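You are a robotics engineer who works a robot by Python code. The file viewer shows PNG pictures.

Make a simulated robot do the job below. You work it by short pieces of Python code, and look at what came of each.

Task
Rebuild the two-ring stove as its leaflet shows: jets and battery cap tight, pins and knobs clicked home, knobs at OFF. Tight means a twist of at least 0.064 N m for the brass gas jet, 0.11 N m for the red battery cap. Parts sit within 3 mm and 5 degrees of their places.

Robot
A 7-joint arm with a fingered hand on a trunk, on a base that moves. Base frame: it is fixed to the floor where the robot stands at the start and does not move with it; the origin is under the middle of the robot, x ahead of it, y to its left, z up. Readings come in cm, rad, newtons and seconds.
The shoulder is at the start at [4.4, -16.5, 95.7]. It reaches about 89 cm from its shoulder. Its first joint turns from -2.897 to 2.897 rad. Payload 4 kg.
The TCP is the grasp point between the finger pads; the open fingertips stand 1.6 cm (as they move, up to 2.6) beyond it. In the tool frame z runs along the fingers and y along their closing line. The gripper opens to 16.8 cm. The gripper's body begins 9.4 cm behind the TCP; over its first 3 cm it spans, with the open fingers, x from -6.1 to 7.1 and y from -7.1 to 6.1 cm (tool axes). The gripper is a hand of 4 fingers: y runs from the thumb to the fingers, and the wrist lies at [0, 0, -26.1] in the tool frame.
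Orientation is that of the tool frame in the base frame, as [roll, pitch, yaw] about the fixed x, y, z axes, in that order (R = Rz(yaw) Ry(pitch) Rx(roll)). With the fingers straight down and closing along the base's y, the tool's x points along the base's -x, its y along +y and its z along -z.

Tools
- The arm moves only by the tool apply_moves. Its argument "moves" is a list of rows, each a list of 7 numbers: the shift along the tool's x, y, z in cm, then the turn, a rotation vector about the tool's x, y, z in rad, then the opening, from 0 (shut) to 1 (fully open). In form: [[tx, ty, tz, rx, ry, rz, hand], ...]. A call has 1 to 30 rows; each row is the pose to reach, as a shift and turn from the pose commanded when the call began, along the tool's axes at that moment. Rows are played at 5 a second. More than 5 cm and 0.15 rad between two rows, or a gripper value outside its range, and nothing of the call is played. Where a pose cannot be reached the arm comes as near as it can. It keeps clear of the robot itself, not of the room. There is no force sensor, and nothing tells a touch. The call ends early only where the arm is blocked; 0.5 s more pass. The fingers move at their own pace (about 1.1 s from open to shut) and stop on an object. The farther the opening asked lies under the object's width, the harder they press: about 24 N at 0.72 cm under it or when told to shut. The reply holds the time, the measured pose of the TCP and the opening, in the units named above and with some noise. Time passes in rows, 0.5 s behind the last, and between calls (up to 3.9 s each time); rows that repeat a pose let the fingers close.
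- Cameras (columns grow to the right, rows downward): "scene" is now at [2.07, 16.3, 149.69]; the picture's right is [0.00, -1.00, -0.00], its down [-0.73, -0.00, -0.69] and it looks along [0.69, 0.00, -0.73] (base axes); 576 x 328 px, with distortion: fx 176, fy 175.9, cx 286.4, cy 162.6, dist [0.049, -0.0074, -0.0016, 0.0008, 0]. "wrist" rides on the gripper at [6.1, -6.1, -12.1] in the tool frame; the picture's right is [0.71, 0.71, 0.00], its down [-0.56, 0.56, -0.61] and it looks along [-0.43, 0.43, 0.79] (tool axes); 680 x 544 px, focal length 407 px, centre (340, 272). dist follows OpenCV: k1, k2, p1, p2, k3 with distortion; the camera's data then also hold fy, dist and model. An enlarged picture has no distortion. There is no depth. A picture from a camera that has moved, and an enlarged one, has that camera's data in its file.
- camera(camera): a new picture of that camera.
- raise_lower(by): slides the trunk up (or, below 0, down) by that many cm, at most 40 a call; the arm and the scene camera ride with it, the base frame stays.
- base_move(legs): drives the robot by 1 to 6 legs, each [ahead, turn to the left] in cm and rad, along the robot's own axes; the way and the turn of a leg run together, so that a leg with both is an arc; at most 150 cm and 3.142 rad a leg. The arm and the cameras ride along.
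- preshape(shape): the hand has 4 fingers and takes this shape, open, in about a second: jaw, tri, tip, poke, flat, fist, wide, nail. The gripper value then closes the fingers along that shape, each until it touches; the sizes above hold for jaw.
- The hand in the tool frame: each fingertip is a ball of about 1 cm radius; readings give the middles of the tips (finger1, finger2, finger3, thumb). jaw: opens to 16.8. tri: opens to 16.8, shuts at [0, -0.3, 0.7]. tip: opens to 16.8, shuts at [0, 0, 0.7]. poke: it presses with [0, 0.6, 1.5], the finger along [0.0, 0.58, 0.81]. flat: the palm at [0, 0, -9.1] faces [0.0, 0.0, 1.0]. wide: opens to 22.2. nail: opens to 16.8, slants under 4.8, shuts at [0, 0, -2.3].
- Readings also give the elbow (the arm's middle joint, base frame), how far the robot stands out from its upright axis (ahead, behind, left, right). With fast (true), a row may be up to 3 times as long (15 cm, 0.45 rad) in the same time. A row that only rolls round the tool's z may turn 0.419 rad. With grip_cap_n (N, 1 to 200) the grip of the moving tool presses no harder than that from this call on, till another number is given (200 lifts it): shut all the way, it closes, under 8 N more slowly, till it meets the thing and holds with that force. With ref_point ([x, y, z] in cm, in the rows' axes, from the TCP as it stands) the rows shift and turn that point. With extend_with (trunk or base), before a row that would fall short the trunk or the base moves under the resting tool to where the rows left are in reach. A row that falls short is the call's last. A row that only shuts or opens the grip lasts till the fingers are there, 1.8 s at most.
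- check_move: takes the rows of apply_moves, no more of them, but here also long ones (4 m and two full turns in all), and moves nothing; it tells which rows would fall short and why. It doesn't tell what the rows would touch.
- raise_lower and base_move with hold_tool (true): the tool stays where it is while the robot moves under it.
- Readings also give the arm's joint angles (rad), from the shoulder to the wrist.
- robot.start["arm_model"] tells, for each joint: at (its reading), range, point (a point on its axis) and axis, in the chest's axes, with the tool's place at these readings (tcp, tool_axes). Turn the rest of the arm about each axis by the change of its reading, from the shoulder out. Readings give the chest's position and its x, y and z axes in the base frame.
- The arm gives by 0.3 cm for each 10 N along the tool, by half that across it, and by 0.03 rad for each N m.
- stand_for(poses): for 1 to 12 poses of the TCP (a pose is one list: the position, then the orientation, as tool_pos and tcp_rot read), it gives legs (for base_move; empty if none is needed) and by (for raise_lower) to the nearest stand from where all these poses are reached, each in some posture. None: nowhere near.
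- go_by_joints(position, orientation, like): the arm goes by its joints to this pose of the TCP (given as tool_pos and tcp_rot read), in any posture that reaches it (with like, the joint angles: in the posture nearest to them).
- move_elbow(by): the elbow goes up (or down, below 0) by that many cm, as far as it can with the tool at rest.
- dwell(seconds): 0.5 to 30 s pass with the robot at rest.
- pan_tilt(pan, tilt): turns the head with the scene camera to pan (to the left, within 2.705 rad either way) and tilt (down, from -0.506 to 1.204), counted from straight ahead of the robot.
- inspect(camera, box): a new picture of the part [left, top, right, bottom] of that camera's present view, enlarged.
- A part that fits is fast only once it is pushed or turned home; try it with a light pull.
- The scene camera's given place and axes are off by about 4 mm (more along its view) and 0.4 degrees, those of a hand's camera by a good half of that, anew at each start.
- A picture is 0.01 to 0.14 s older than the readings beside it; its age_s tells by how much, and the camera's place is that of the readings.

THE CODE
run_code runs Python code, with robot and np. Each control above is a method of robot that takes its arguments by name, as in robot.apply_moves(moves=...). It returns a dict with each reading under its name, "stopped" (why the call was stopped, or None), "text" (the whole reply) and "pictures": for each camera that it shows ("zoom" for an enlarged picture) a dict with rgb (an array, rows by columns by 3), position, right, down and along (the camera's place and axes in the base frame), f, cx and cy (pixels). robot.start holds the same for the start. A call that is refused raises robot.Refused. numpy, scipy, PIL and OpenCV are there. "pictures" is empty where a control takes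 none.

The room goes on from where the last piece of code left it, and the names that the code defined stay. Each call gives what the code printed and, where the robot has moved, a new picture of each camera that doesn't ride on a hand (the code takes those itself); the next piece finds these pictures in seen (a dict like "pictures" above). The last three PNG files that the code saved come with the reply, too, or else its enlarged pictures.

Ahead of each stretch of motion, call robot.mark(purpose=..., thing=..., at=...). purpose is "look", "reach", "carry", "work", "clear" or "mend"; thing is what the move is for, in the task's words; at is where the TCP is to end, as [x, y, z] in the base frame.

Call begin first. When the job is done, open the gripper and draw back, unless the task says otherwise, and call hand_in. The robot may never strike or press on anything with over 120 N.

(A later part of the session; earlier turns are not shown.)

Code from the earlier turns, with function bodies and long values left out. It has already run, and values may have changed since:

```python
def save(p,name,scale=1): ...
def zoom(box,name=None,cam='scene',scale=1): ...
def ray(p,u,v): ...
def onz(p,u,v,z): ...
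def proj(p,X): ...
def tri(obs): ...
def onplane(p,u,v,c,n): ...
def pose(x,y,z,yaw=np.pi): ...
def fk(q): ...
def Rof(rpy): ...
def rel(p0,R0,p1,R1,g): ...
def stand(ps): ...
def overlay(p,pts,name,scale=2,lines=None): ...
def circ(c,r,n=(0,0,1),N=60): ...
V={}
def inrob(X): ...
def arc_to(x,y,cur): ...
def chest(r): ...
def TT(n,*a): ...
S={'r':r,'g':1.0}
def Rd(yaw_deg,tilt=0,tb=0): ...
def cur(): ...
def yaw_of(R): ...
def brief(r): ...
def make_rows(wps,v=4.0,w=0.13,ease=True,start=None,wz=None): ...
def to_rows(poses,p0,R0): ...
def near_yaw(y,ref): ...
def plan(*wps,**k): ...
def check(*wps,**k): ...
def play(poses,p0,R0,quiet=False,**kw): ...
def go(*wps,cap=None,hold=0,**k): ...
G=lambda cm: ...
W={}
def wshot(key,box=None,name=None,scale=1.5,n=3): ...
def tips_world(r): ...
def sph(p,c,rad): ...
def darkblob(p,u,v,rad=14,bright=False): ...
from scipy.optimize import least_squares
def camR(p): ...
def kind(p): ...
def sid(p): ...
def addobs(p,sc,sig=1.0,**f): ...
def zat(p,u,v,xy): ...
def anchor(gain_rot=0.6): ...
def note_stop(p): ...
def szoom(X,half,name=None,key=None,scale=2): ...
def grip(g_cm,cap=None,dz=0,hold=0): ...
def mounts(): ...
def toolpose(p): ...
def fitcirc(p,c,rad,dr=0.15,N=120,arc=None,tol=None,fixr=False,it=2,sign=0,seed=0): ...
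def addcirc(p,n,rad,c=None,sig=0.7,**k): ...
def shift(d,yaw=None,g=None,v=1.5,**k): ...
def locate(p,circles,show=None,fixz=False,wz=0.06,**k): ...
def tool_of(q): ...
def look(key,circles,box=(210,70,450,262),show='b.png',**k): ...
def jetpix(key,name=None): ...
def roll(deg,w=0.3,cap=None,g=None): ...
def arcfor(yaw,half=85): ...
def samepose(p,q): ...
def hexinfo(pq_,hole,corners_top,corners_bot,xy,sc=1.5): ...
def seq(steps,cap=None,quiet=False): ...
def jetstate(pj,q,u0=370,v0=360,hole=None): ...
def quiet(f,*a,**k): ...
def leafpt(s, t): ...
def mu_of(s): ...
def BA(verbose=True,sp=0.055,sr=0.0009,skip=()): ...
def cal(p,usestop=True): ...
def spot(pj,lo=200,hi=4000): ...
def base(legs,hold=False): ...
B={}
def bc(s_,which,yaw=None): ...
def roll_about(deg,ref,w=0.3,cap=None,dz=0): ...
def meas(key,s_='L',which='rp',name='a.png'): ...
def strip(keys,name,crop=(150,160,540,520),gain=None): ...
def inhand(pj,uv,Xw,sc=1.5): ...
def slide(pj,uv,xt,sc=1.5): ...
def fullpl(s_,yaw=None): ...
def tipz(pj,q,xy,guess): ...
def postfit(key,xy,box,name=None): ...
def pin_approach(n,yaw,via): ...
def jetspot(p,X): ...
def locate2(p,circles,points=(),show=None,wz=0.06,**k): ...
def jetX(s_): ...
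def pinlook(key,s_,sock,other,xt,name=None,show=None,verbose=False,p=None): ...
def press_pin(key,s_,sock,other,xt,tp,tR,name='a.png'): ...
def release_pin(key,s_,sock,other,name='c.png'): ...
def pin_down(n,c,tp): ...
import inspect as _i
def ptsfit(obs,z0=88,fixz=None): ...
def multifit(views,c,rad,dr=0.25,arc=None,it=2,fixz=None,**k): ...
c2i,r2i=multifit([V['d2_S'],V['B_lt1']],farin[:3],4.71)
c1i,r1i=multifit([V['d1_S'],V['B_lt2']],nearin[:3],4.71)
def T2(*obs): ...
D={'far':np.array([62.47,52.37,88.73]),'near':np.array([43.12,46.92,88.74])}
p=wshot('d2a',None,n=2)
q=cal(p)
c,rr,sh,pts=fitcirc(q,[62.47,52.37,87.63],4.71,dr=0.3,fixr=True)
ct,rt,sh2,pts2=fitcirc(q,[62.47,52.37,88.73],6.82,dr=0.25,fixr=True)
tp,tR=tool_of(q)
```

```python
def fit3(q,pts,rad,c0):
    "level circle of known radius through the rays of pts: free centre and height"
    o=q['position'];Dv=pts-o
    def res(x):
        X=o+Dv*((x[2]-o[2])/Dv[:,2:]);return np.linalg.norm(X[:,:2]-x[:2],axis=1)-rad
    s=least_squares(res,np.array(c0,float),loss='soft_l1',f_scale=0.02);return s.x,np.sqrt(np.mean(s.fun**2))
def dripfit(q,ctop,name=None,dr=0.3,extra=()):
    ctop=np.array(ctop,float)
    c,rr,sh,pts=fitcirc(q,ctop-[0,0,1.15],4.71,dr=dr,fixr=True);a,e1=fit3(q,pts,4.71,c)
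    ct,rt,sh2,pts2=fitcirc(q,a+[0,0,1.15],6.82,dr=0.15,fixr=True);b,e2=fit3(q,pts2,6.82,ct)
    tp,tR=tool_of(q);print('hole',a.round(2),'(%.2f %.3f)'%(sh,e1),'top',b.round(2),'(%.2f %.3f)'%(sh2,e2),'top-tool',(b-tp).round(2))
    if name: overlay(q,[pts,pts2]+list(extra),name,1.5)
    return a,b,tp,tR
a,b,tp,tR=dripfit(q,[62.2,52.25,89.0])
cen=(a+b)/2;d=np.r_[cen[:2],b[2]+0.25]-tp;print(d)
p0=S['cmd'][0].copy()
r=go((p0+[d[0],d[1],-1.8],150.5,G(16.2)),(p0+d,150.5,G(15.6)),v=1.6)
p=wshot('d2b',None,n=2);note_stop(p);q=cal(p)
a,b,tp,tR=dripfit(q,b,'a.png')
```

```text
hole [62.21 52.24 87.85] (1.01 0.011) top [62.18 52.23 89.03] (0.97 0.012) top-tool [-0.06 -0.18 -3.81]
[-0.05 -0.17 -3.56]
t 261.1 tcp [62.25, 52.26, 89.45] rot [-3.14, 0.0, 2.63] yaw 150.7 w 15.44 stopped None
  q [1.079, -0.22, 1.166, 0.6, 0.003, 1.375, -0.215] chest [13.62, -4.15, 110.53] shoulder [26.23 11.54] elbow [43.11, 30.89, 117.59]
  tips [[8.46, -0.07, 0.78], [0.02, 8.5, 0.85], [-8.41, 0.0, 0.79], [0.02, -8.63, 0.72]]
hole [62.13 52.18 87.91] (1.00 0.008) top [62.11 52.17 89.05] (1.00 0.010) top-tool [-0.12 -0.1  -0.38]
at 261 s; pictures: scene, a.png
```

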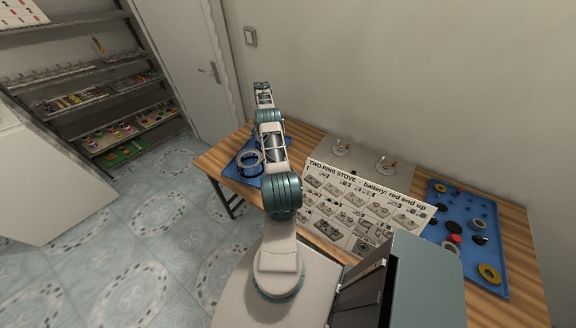

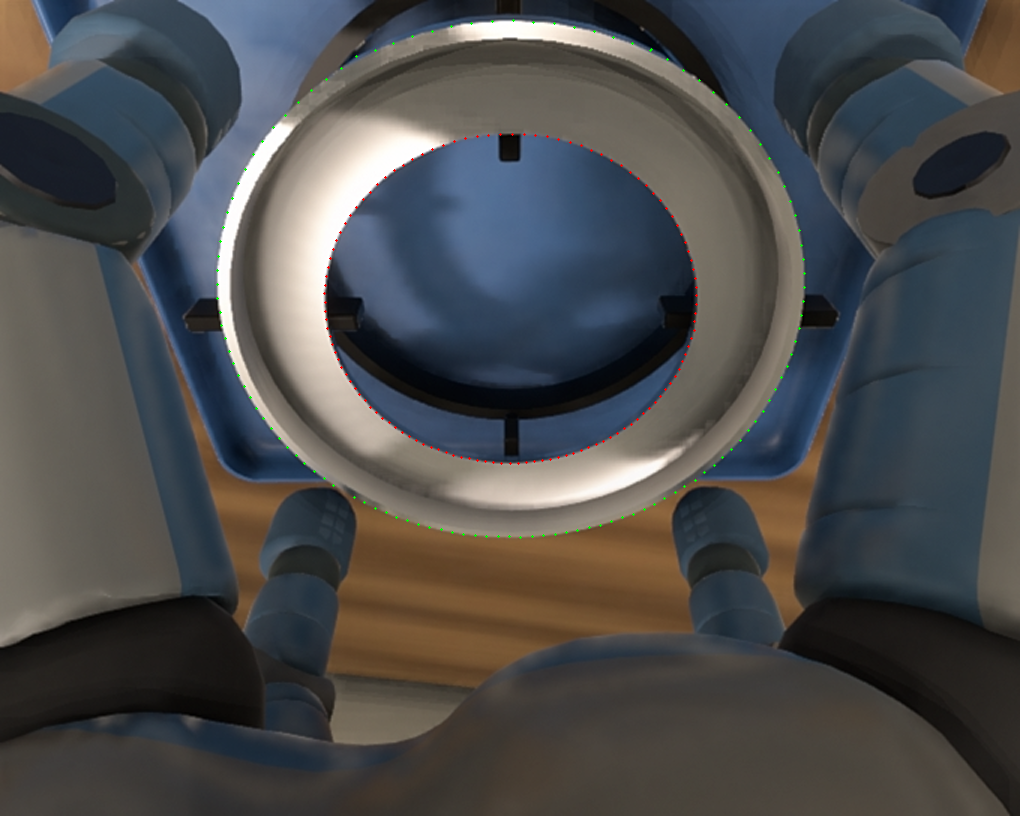

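```python
r=seq([('d',[-0.08,-0.07,-0.1]),('g',0),('h',1)],cap=10)
p=wshot('d2c',None,n=2);note_stop(p);q=cal(p)
a,b,tp,tR=dripfit(q,b,'a.png');print(tR.T@(a-tp),tR.T@(b-tp))
```

```text
t 262.8 tcp [62.16, 52.22, 89.38] rot [-3.14, 0.0, 2.63] yaw 150.7 w 12.82 stopped None
  q [1.117, -0.271, 1.169, 0.593, 0.002, 1.379, -0.202] chest [13.61, -4.17, 110.53] shoulder [26.59 11.  ] elbow [43.01, 30.49, 117.45]
  tips [[7.41, 0.01, 0.76], [-0.03, 7.86, 0.66], [-7.43, -0.01, 0.79], [-0.03, -7.03, 0.78]]
hole [62.34 52.46 87.85] (1.00 0.008) top [62.32 52.45 88.99] (0.93 0.014) top-tool [ 0.19  0.26 -0.38]
[-0.05  0.34  1.52] [-0.04  0.32  0.38]
at 263 s; pictures: scene, a.png
```

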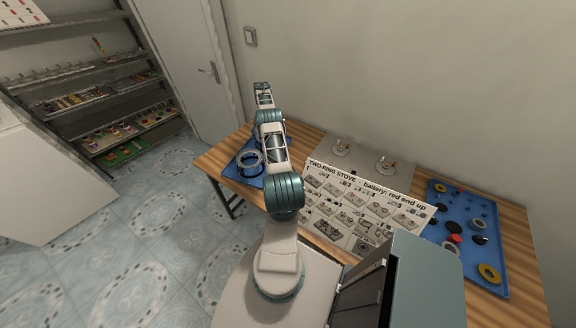

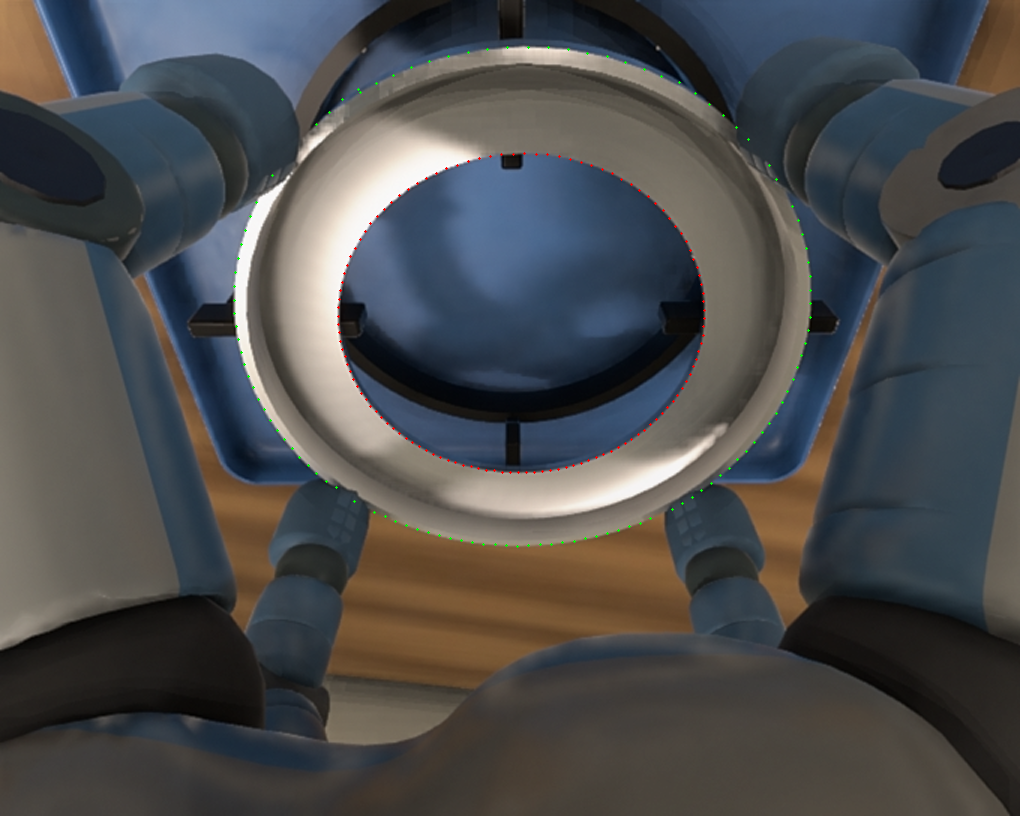

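```python
robot.mark(purpose='carry',thing='drip ring',at=[77.13,12.15,90.3])
p0=S['cmd'][0].copy();xa=tR.T@(a-tp);xb=tR.T@(b-tp)
r=go((p0+[-0.05,-0.05,1.2],150.5,0),(p0+[-0.5,-0.8,3.5],150.5,0),v=1.5,cap=10)
p=wshot('d2d',None,n=2);note_stop(p);q=cal(p);tp,tR=tool_of(q)
a,b,tp,tR=dripfit(q,tp+tR@xb,'a.png');print(tR.T@(a-tp),tR.T@(b-tp))
```

```text
t 264.1 tcp [61.63, 51.24, 92.8] rot [-3.14, 0.0, 2.63] yaw 150.7 w 12.77 stopped None
  q [1.152, -0.311, 1.061, 0.677, 0.003, 1.401, -0.197] chest [13.63, -4.15, 110.53] shoulder [26.92 10.53] elbow [43.0, 29.0, 120.26]
  tips [[7.41, 0.01, 0.76], [-0.03, 7.86, 0.66], [-7.43, -0.01, 0.79], [-0.01, -7.12, 0.54]]
hole [61.88 51.53 91.31] (1.00 0.010) top [61.87 51.52 92.45] (0.96 0.014) top-tool [ 0.21  0.27 -0.39]
[-0.05  0.35  1.53] [-0.05  0.34  0.39]
at 264 s; pictures: scene, a.png
```

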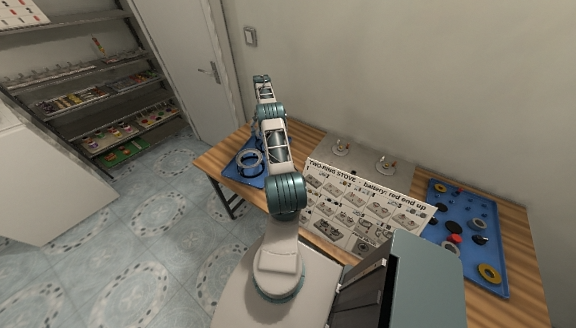

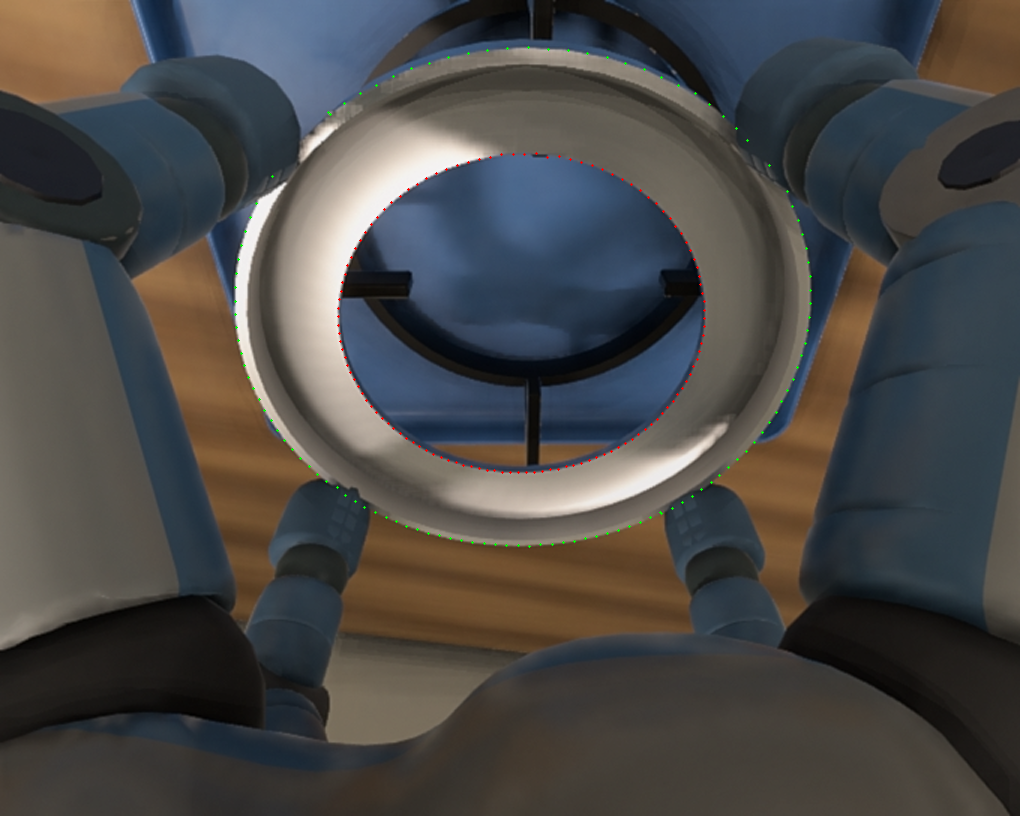

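```python
xa=tR.T@(a-tp);xb=tR.T@(b-tp)
cL=B['L']['pl'];tg=np.r_[(cL-Rd(139)@xa)[:2],96.1]
r=go(([64.5,44,97.3],148,0),([73,26,98.3],142,0),(tg+[-0.3,1.8,1.6],139,0),(tg,139,0),v=3.6,cap=10)
p=wshot('d2e',None,n=2);note_stop(p);q=cal(p);tp,tR=tool_of(q)
a,b,tp,tR=dripfit(q,tp+tR@xb,'a.png',extra=[circ(cL,4.588),circ(B['L']['h'],1.5),[jetX('L')]]);print(tR.T@(a-tp),tR.T@(b-tp))
```

```text
t 267.4 tcp [76.81, 11.79, 96.16] rot [-3.141, -0.001, 2.425] yaw 138.9 w 12.76 stopped None
  q [1.775, -0.298, 0.74, 1.136, -0.005, 1.267, -0.621] chest [13.63, -4.16, 110.56] shoulder [29.37  0.65] elbow [49.19, 5.5, 127.46]
  tips [[7.41, 0.01, 0.76], [-0.03, 7.86, 0.66], [-7.43, -0.01, 0.79], [-0.01, -7.12, 0.54]]
hole [77.09 12.03 94.65] (0.90 0.015) top [77.08 12.03 95.76] (0.83 0.016) top-tool [ 0.27  0.23 -0.41]
[-0.06  0.36  1.53] [-0.05  0.35  0.41]
at 267 s; pictures: scene, a.png
```

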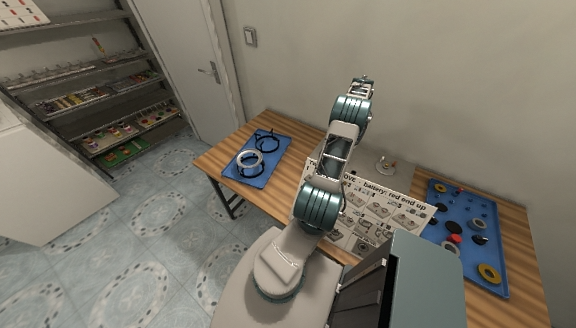

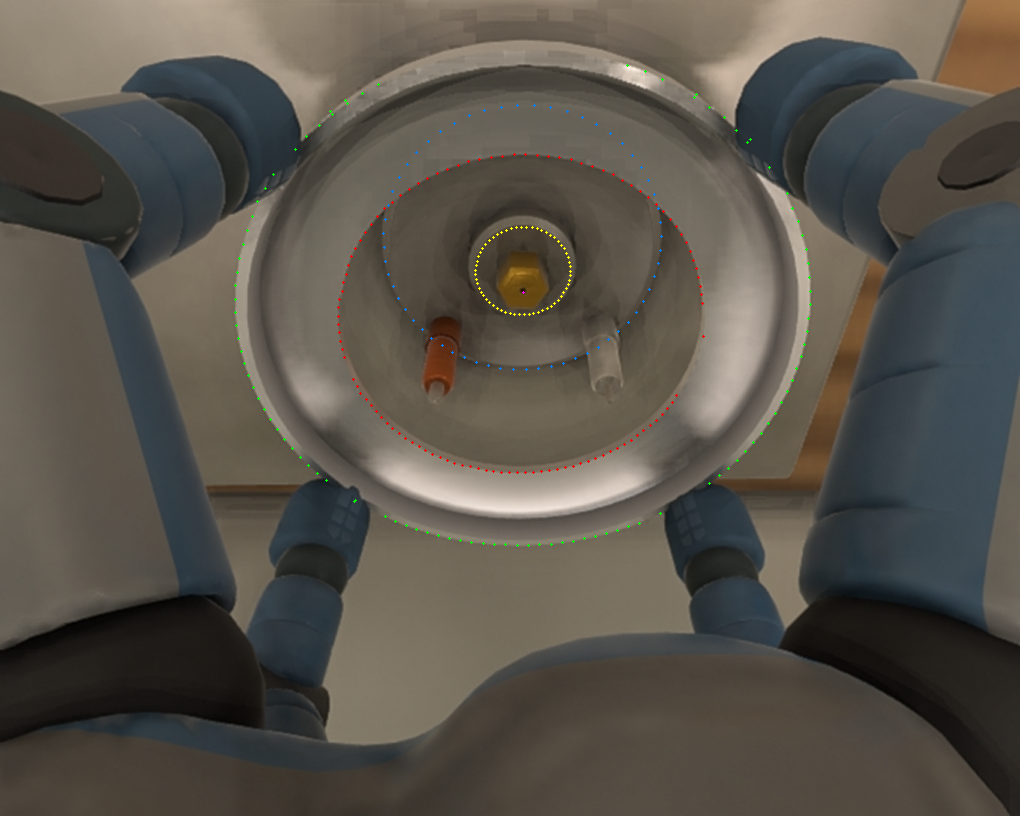

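```python
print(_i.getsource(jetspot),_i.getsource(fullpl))
def ringlook(key,s_,name=None,arc=(-100,110)):
    p=wshot(key,(215,90,480,302),n=2);note_stop(p)
    q=quiet(locate2,p,[(B[s_]['pl'],4.588,dict(fixr=True,arc=arc,dr=0.2))],[(jetX(s_),jetspot(p,jetX(s_)))])
    tp,tR=tool_of(q);h=tp+tR@xa;print('tool',tp,'act-cmd',tp-S['cmd'][0],'hole-plate',(h-B[s_]['pl']).round(3))
    if name: overlay(q,[circ(B[s_]['pl'],4.588),circ(h,4.71),[jetX(s_)]],name,1.5)
    return q,tp,tR,h
q,tp,tR,h=ringlook('d2f','L')
d=cL+[0.15,0,0]-h
r=seq([('d',[d[0],d[1],-0.8],0.8),('d',[0,0,d[2]+0.8+0.9],0.9)],cap=10)
q,tp,tR,h=ringlook('d2g','L','a.png')
```

```text
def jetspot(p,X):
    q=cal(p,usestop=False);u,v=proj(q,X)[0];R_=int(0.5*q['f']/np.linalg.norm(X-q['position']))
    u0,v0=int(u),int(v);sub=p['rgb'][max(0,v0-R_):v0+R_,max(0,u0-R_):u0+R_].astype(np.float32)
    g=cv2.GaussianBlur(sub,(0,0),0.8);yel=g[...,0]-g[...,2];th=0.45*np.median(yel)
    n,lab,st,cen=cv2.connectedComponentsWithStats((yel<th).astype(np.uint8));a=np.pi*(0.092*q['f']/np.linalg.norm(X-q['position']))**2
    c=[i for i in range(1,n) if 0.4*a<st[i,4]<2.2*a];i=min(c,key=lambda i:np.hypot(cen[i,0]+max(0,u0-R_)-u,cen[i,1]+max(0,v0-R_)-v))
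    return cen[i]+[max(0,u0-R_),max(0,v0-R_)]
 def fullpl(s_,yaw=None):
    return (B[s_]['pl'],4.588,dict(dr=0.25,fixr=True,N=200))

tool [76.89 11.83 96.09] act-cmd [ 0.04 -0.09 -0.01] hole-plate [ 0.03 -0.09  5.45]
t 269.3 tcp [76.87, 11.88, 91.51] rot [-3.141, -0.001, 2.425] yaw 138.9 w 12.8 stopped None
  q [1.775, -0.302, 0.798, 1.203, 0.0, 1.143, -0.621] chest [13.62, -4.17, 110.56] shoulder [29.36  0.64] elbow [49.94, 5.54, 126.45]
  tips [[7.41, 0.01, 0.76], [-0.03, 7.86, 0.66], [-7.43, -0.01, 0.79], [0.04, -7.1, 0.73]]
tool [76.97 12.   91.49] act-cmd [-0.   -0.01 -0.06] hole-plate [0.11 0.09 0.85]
at 269 s; pictures: scene, a.png
```

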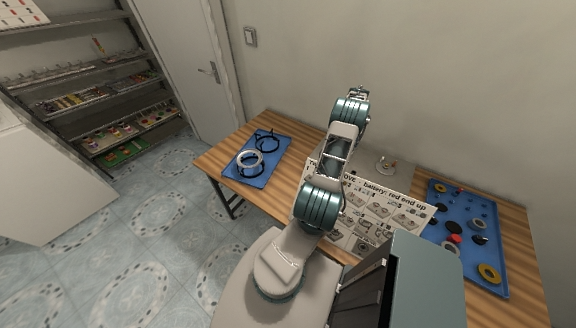

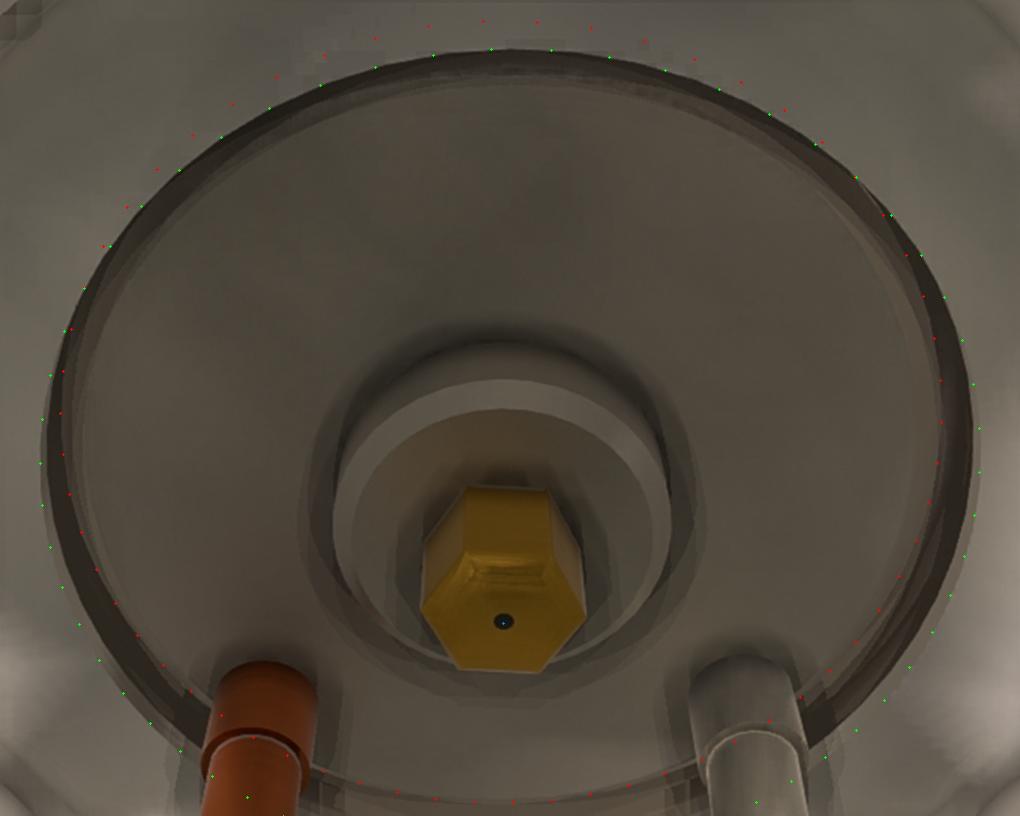

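```python
c,rr,sh,pts=fitcirc(q,h,4.68,dr=0.2,sign=1);print(c,rr,sh);a_,e=fit3(q,pts,4.71,c);print(a_,e,a_-cL,tR.T@(a_-tp))
overlay(q,[pts],'b.png',1.5)
p=wshot('d2g_full',None,n=2);qq=samepose(p,q)
a,b,tp,tR=dripfit(qq,tp+tR@xb,'a.png');print(tR.T@(a-tp),tR.T@(b-tp))
```

```text
[77.26 12.24 89.96] 4.718416069689229 0.6083333333333333
[77.25 12.24 89.98] 0.005721282681872348 [0.12 0.09 0.87] [-0.05  0.36  1.51]
hole [77.26 12.23 89.94] (0.99 0.012) top [77.23 12.23 91.08] (0.82 0.015) top-tool [ 0.26  0.22 -0.41]
[-0.07  0.36  1.55] [-0.05  0.34  0.41]
at 269 s; pictures: b.png, a.png
```

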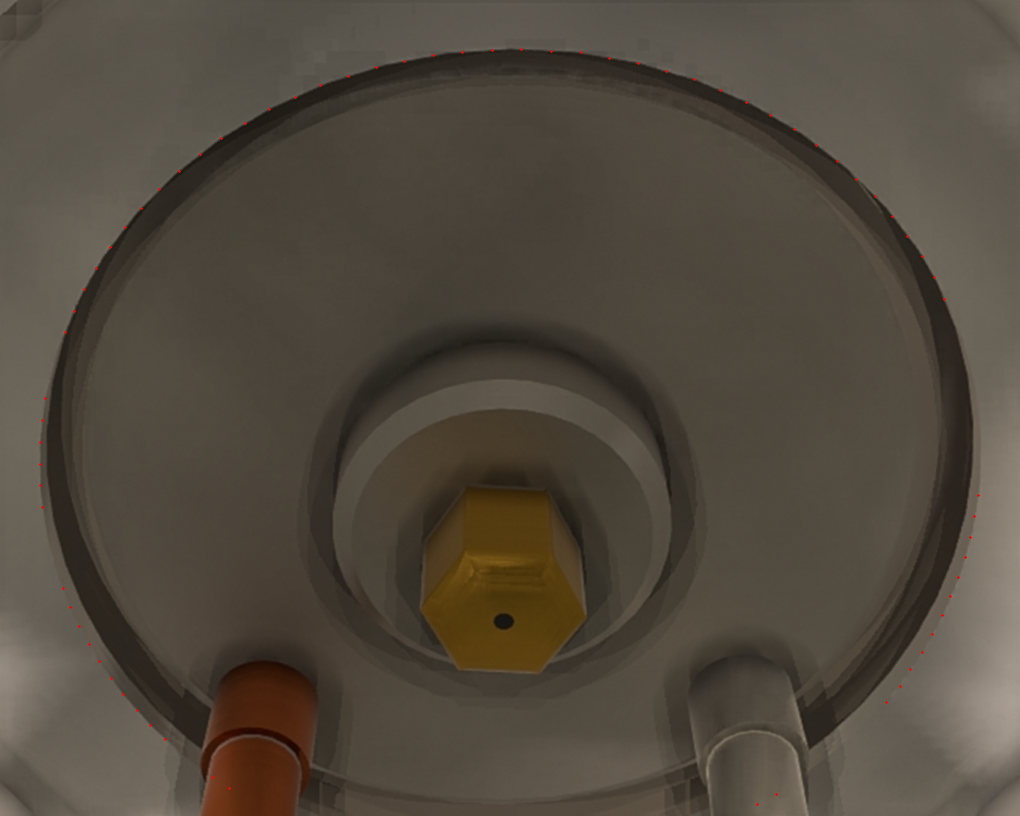

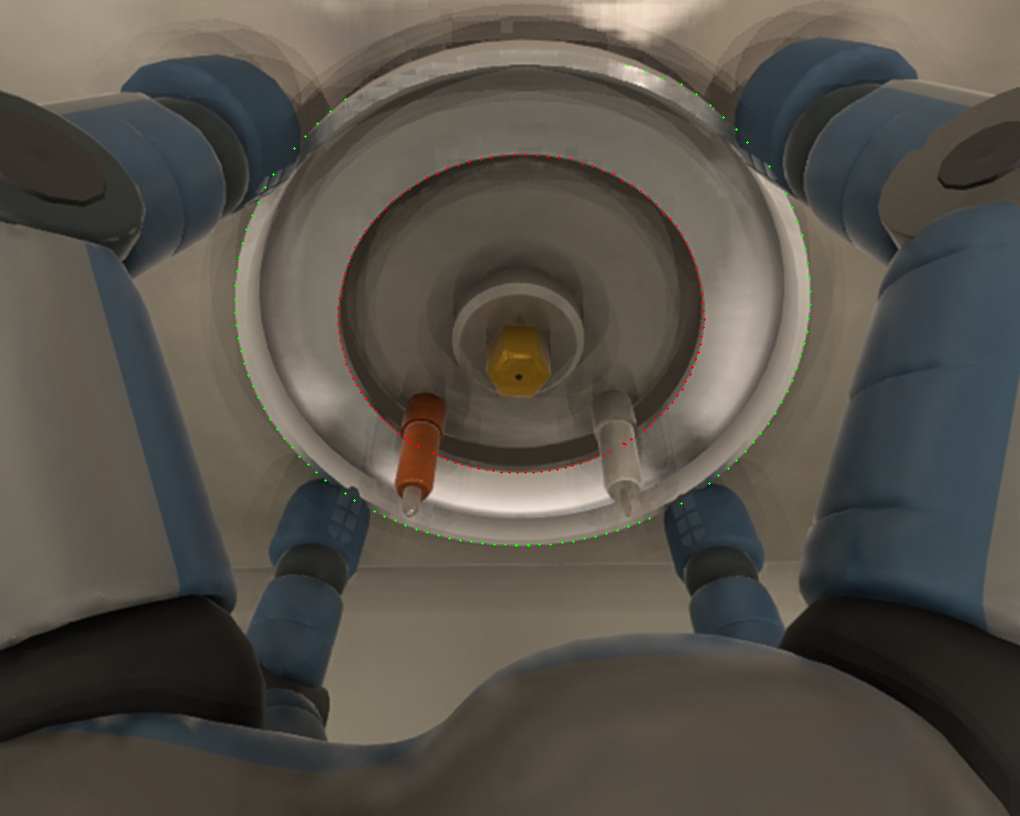

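```python
r=seq([('d',[-0.12,-0.09,-0.3],0.4),('d',[0,0,-0.75],0.4)],cap=10)
q,tp,tR,h=ringlook('d2h','L','a.png',arc=(-60,70))
```

```text
t 270.4 tcp [76.81, 11.91, 90.59] rot [-3.141, 0.001, 2.425] yaw 138.9 w 12.86 stopped None
  q [1.775, -0.304, 0.805, 1.222, 0.0, 1.115, -0.62] chest [13.6, -4.17, 110.57] shoulder [29.34  0.64] elbow [50.26, 5.49, 126.25]
  tips [[7.41, 0.01, 0.76], [-0.03, 7.86, 0.66], [-7.43, -0.01, 0.79], [0.04, -7.1, 0.73]]
tool [76.94 12.04 90.47] act-cmd [ 0.09  0.12 -0.03] hole-plate [ 0.09  0.12 -0.17]
at 270 s; pictures: scene, a.png
```

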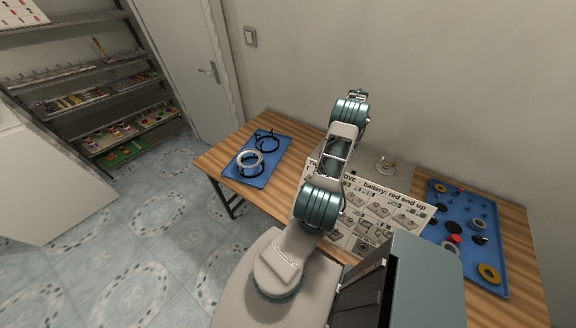

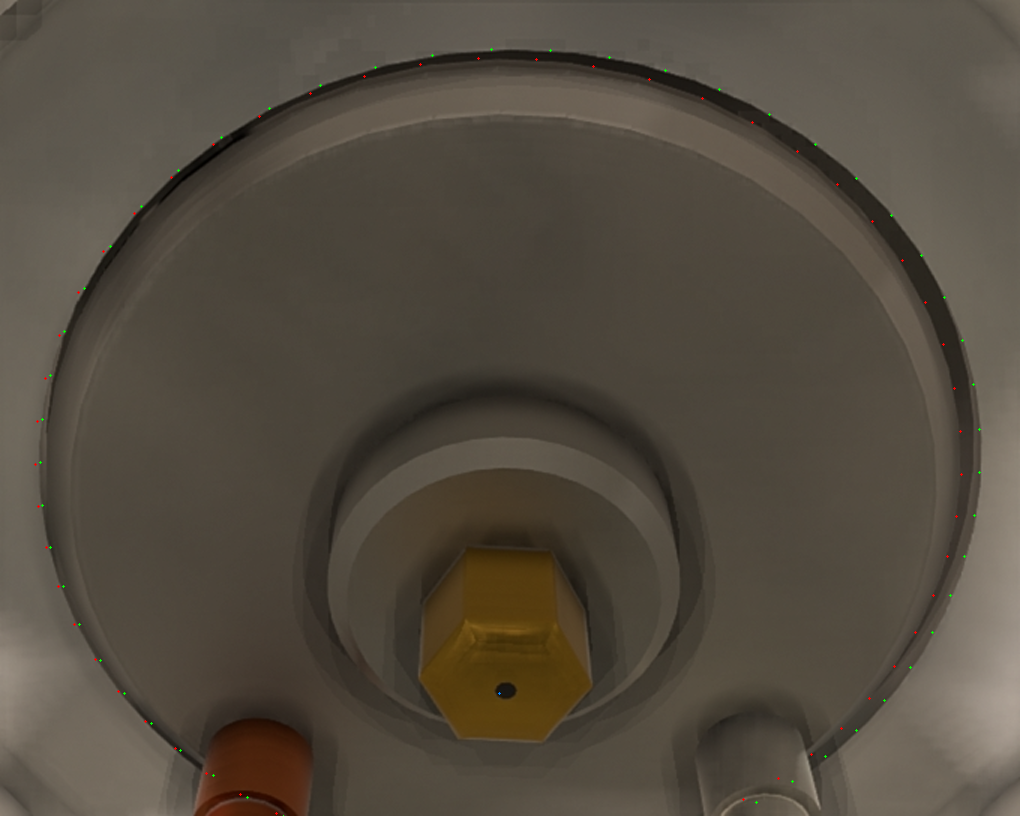

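```python
p=W['d2h']
q=locate2(p,[(B['L']['h'],1.5,dict(fixr=True,dr=0.12,arc=(100,270)))],[(jetX('L'),jetspot(p,jetX('L')))],show='b.png')
tp,tR=tool_of(q);h=tp+tR@xa;print(tp,tp-S['cmd'][0],h-cL)
c,rr,sh,pts=fitcirc(q,cL+[0,0,0.2],4.3,dr=0.15);print('plate top',c,rr,sh)
overlay(q,[pts,circ(h,4.71)],'a.png',1.5)
```

```text
circ [77.13 12.15 90.42] d [-0.02  0.02] r 1.499/1.500 share 1.00
   point [77.13 12.15 91.75] d [-0.03  0.03]
   shift [0.012, -0.025, 0.015]
[76.79 11.98 90.71] [-0.06  0.06  0.21] [-0.07  0.06  0.07]
plate top [77.21 12.15 89.31] 4.346508470739061 0.75
at 270 s; pictures: b.png, a.png
```

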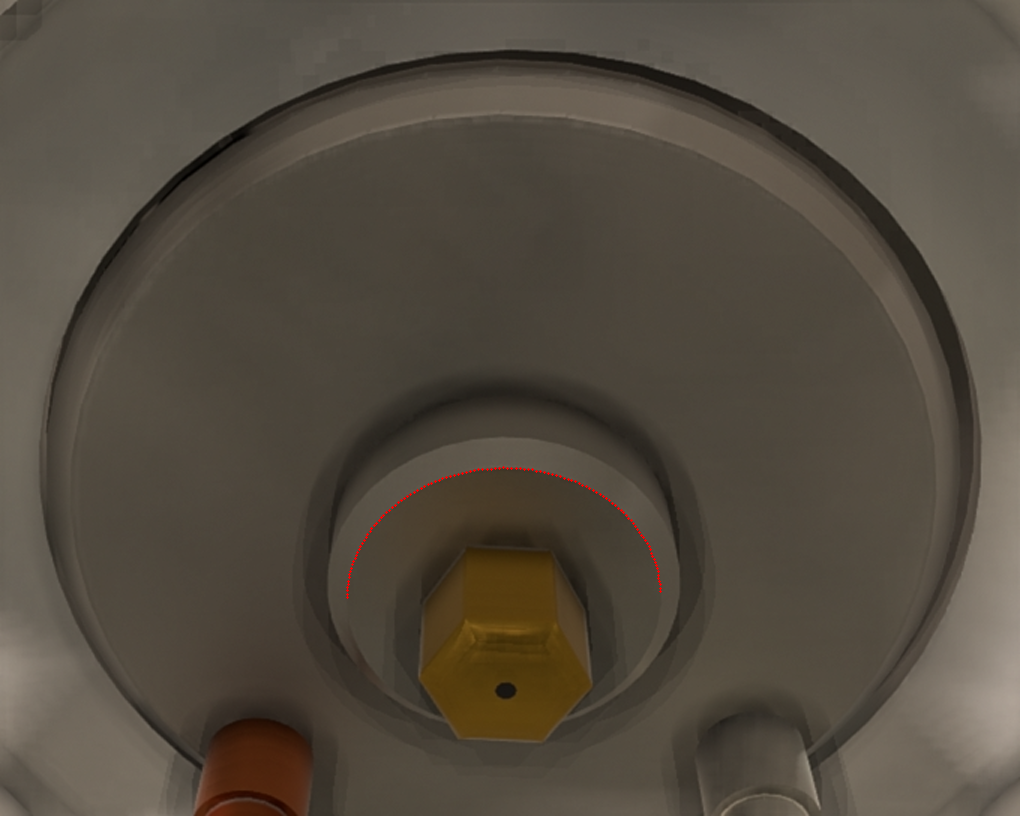

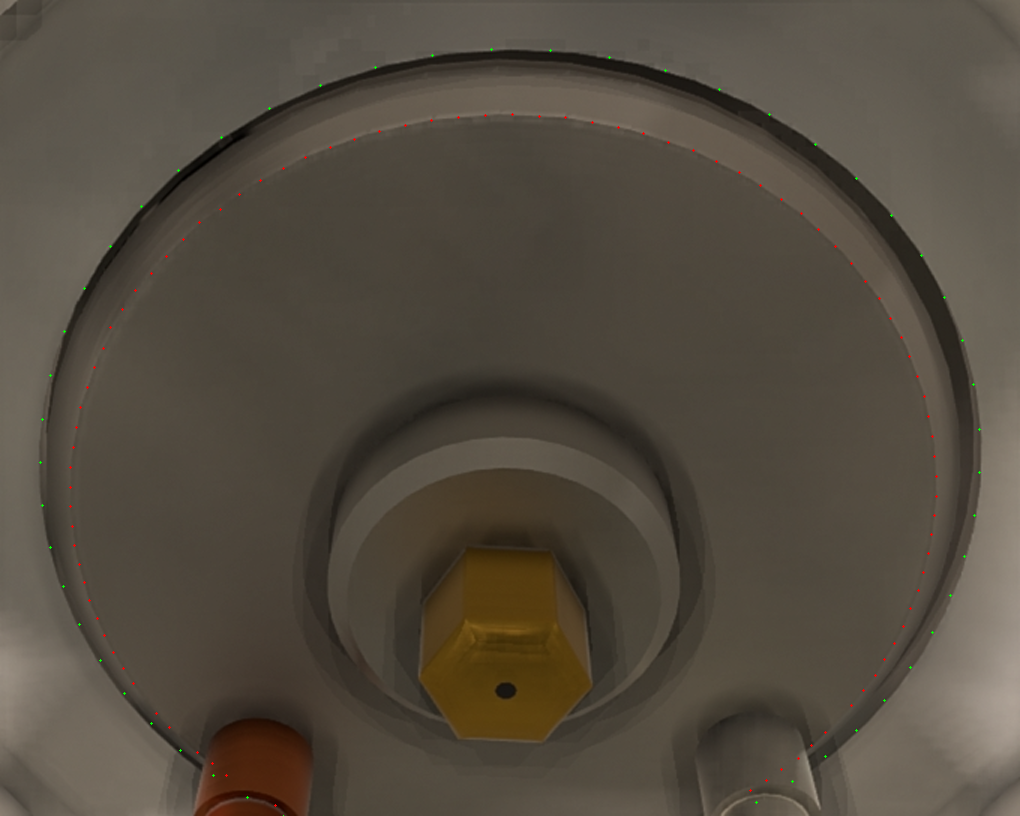

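```python
robot.mark(purpose='clear',thing='drip ring',at=[76.85,11.9,96.5])
r=seq([('d',[0,0,0.1]),('g',15.6),('d',[0,0,5.9],2.0)],cap=10)
def placed_drip(key,s_,name='a.png'):
    p=wshot(key,(215,20,465,220),n=2);note_stop(p)
    q=quiet(locate2,p,[(B[s_]['h'],1.5 if s_=='L' else 1.1,dict(fixr=True,dr=0.2,arc=(90,280)))],[(jetX(s_),jetspot(p,jetX(s_)))])
    pf=samepose(wshot(key+'F',None,n=2),q)
    a,b,tp,tR=dripfit(pf,B[s_]['pl']+[0,0,1.05],'b.png');print('hole-plate',a-B[s_]['pl'],'top-plate',b-B[s_]['pl'])
    save(p,name,1.5);return a,b
a,b=placed_drip('d2p','L')
```

```text
t 272.7 tcp [76.91, 11.99, 96.54] rot [-3.141, 0.001, 2.425] yaw 138.9 w 15.64 stopped None
  q [1.782, -0.312, 0.74, 1.117, -0.002, 1.285, -0.618] chest [13.68, -4.09, 110.58] shoulder [29.41  0.6 ] elbow [49.17, 5.2, 127.51]
  tips [[8.7, 0.03, 0.74], [0.03, 8.67, 0.68], [-8.66, -0.04, 0.75], [0.0, -8.76, 0.66]]
hole [77.08 12.2  89.15] (0.99 0.014) top [77.06 12.2  90.29] (0.97 0.019) top-tool [ 0.15  0.18 -6.45]
hole-plate [-0.05  0.05  0.04] top-plate [-0.07  0.05  1.18]
at 273 s; pictures: scene, b.png, a.png
```

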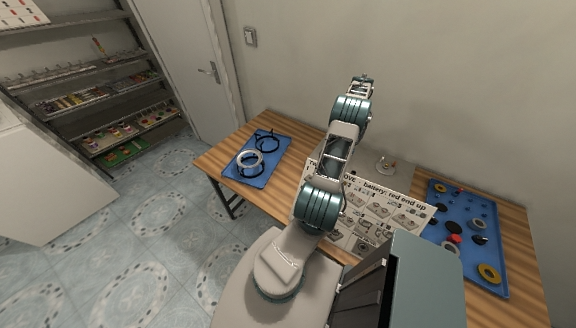

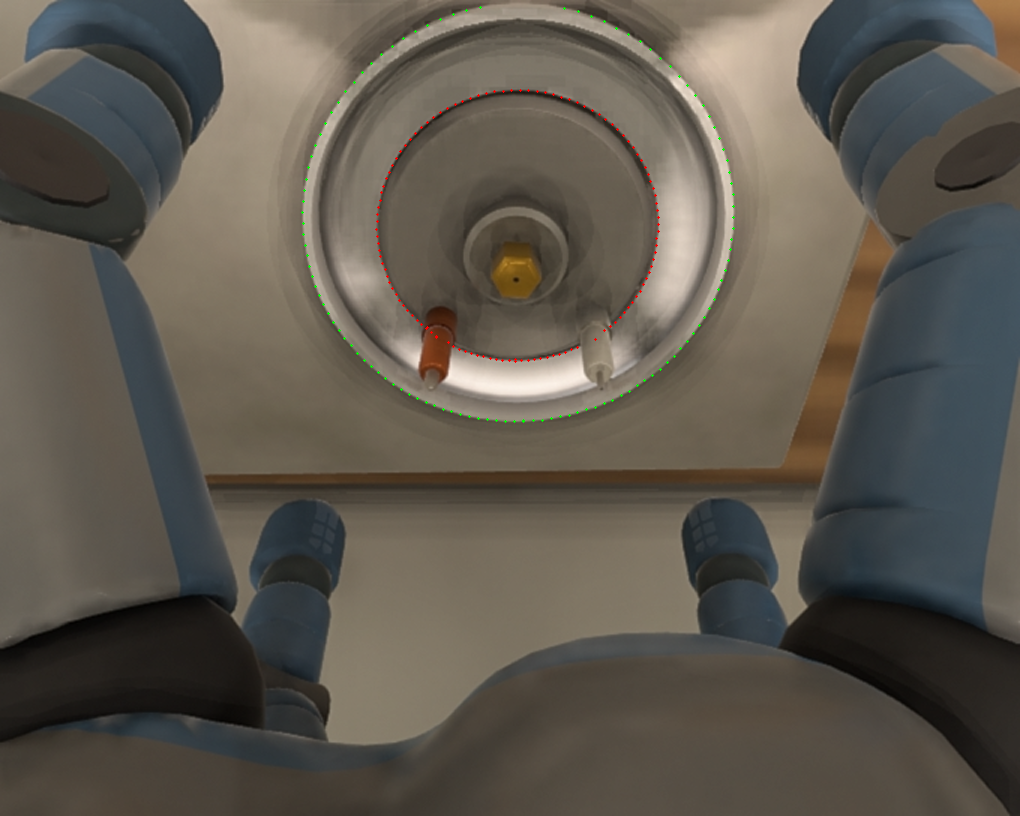

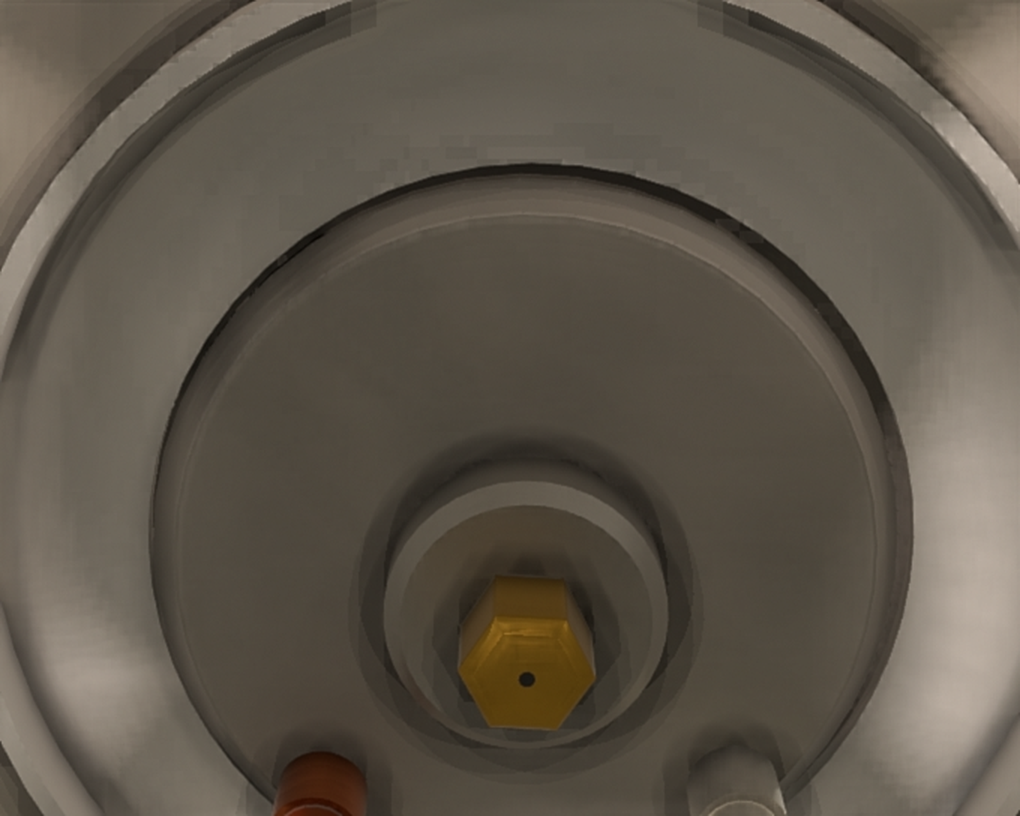

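```python
def fit5(q,pts,rad,c0):
    "circle of known radius, free centre and tilt"
    o=q['position'];Dv=pts-o
    def res(x):
        n=np.array([x[3],x[4],1.0]);n/=np.linalg.norm(n)
        X=o+Dv*(((x[:3]-o)@n)/(Dv@n))[:,None];return np.linalg.norm(X-x[:3],axis=1)-rad
    s=least_squares(res,np.r_[c0,0,0],loss='soft_l1',f_scale=0.02);return s.x[:3],np.degrees(s.x[3:]),np.sqrt(np.mean(s.fun**2))
qf=cal(W['d2pF'])
for cc,rad in((a,4.71),(b,6.82)):
    c,rr,sh,pts=fitcirc(qf,cc,rad,dr=0.15,fixr=True,N=240);print(fit5(qf,pts,rad,c))
robot.mark(purpose='reach',thing='drip ring',at=[42.85,46.75,89.3])
nr=D['near']+[-0.28,-0.15,0.28]
r=go(([76,16,99],140,G(16)),([62,35,98.5],146,G(16.2)),([45.5,45.6,95.5],150.5,G(16.2)),(np.r_[nr[:2],92.8],150.5,G(16.2)))
p=wshot('d1a',None,n=2);note_stop(p);q=cal(p)
a,b,tp,tR=dripfit(q,nr,'a.png',dr=0.4)
```

```text
(array([77.01, 12.15, 89.06]), array([-0.02,  0.09]), np.float64(0.014428406127445994))
(array([76.98, 12.15, 90.17]), array([-0.44,  0.14]), np.float64(0.01550151769646497))
t 276.2 tcp [42.72, 46.63, 92.86] rot [3.14, 0.002, 2.623] yaw 150.3 w 16.12 stopped None
  q [1.319, -0.826, 0.489, 1.679, 0.003, 0.974, 0.159] chest [13.66, -4.09, 110.58] shoulder [28.21  8.13] elbow [33.5, 22.59, 131.95]
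  tips [[8.98, -0.03, 0.72], [0.02, 9.05, 0.63], [-9.17, -0.01, 0.73], [-0.04, -8.93, 0.67]]
hole [42.93 46.77 87.86] (1.00 0.010) top [42.91 46.75 89.03] (1.02 0.017) top-tool [ 0.21  0.12 -3.82]
at 276 s; pictures: scene, a.png
```

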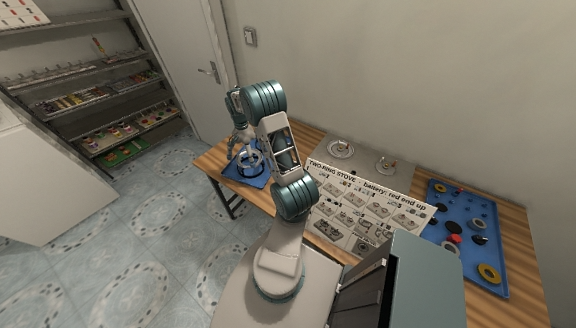

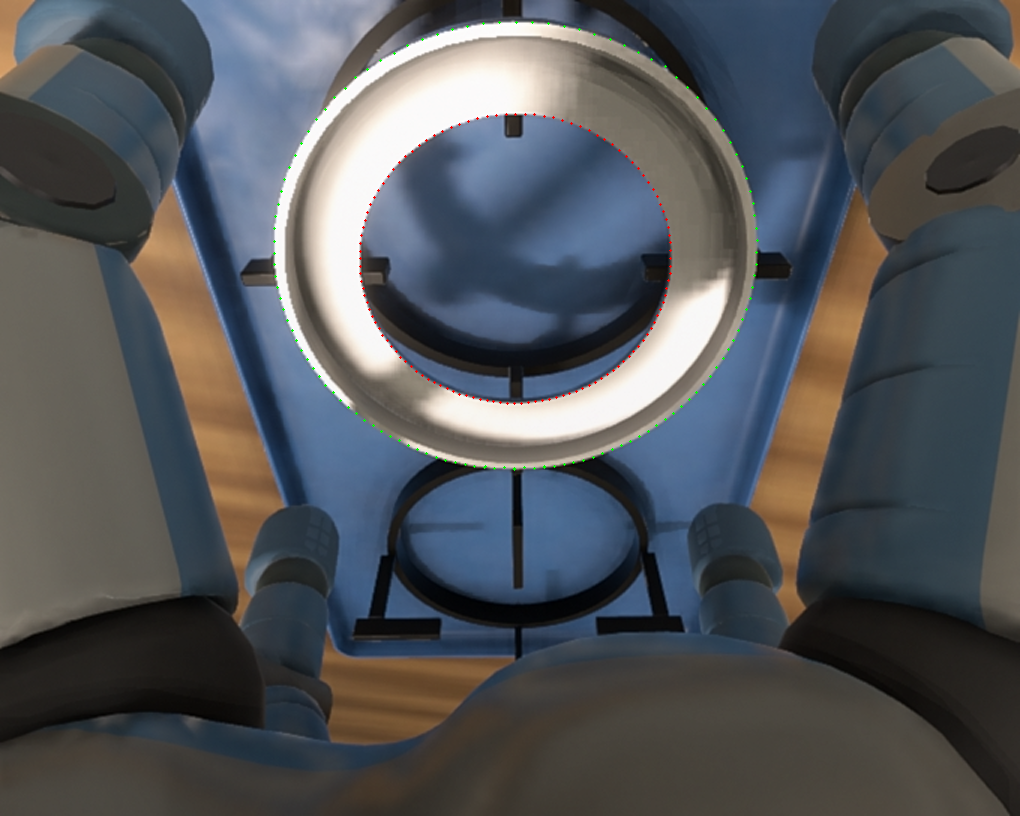

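```python
cen=(a+b)/2;d=np.r_[cen[:2],b[2]+0.27]-tp;print(d)
p0=S['cmd'][0].copy()
r=go((p0+[d[0],d[1],-1.8],150.5,G(16.2)),(p0+d,150.5,G(15.6)),v=1.6)
p=wshot('d1b',None,n=2);note_stop(p);q=cal(p)
a,b,tp,tR=dripfit(q,b)
e=b-tp
assert np.hypot(*e[:2])<0.35 and -0.5<e[2]<-0.1
r=seq([('g',0),('h',1)],cap=10)
p=wshot('d1c',None,n=2);note_stop(p);q=cal(p)
a,b,tp,tR=dripfit(q,b,'a.png',dr=0.5);xa=tR.T@(a-tp);xb=tR.T@(b-tp);print(xa,xb)
```

```text
[ 0.23  0.13 -3.55]
t 277.4 tcp [43.15, 46.85, 89.16] rot [-3.142, 0.002, 2.623] yaw 150.3 w 15.58 stopped None
  q [1.316, -0.813, 0.564, 1.696, 0.002, 0.881, 0.15] chest [13.67, -4.08, 110.58] shoulder [28.2   8.18] elbow [34.37, 24.51, 130.73]
  tips [[8.67, -0.04, 0.67], [0.03, 8.81, 0.73], [-8.79, 0.01, 0.73], [0.04, -8.85, 0.61]]
hole [42.89 46.8  87.82] (1.00 0.011) top [42.87 46.79 88.97] (1.02 0.013) top-tool [-0.22 -0.05 -0.25]
t 279.0 tcp [43.14, 46.84, 89.17] rot [3.14, 0.002, 2.622] yaw 150.2 w 13.24 stopped None
  q [1.316, -0.815, 0.564, 1.696, 0.003, 0.88, 0.152] chest [13.67, -4.08, 110.58] shoulder [28.2   8.18] elbow [34.37, 24.51, 130.73]
  tips [[7.61, -0.05, 0.72], [0.01, 7.46, 0.76], [-7.48, 0.08, 0.66], [0.04, -7.51, 0.7]]
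hole [43.   46.9  87.82] (1.01 0.010) top [42.98 46.88 88.97] (0.97 0.014) top-tool [-0.1   0.05 -0.25]
[0.11 0.01 1.41] [ 0.12 -0.    0.25]
at 279 s; pictures: scene, a.png
```

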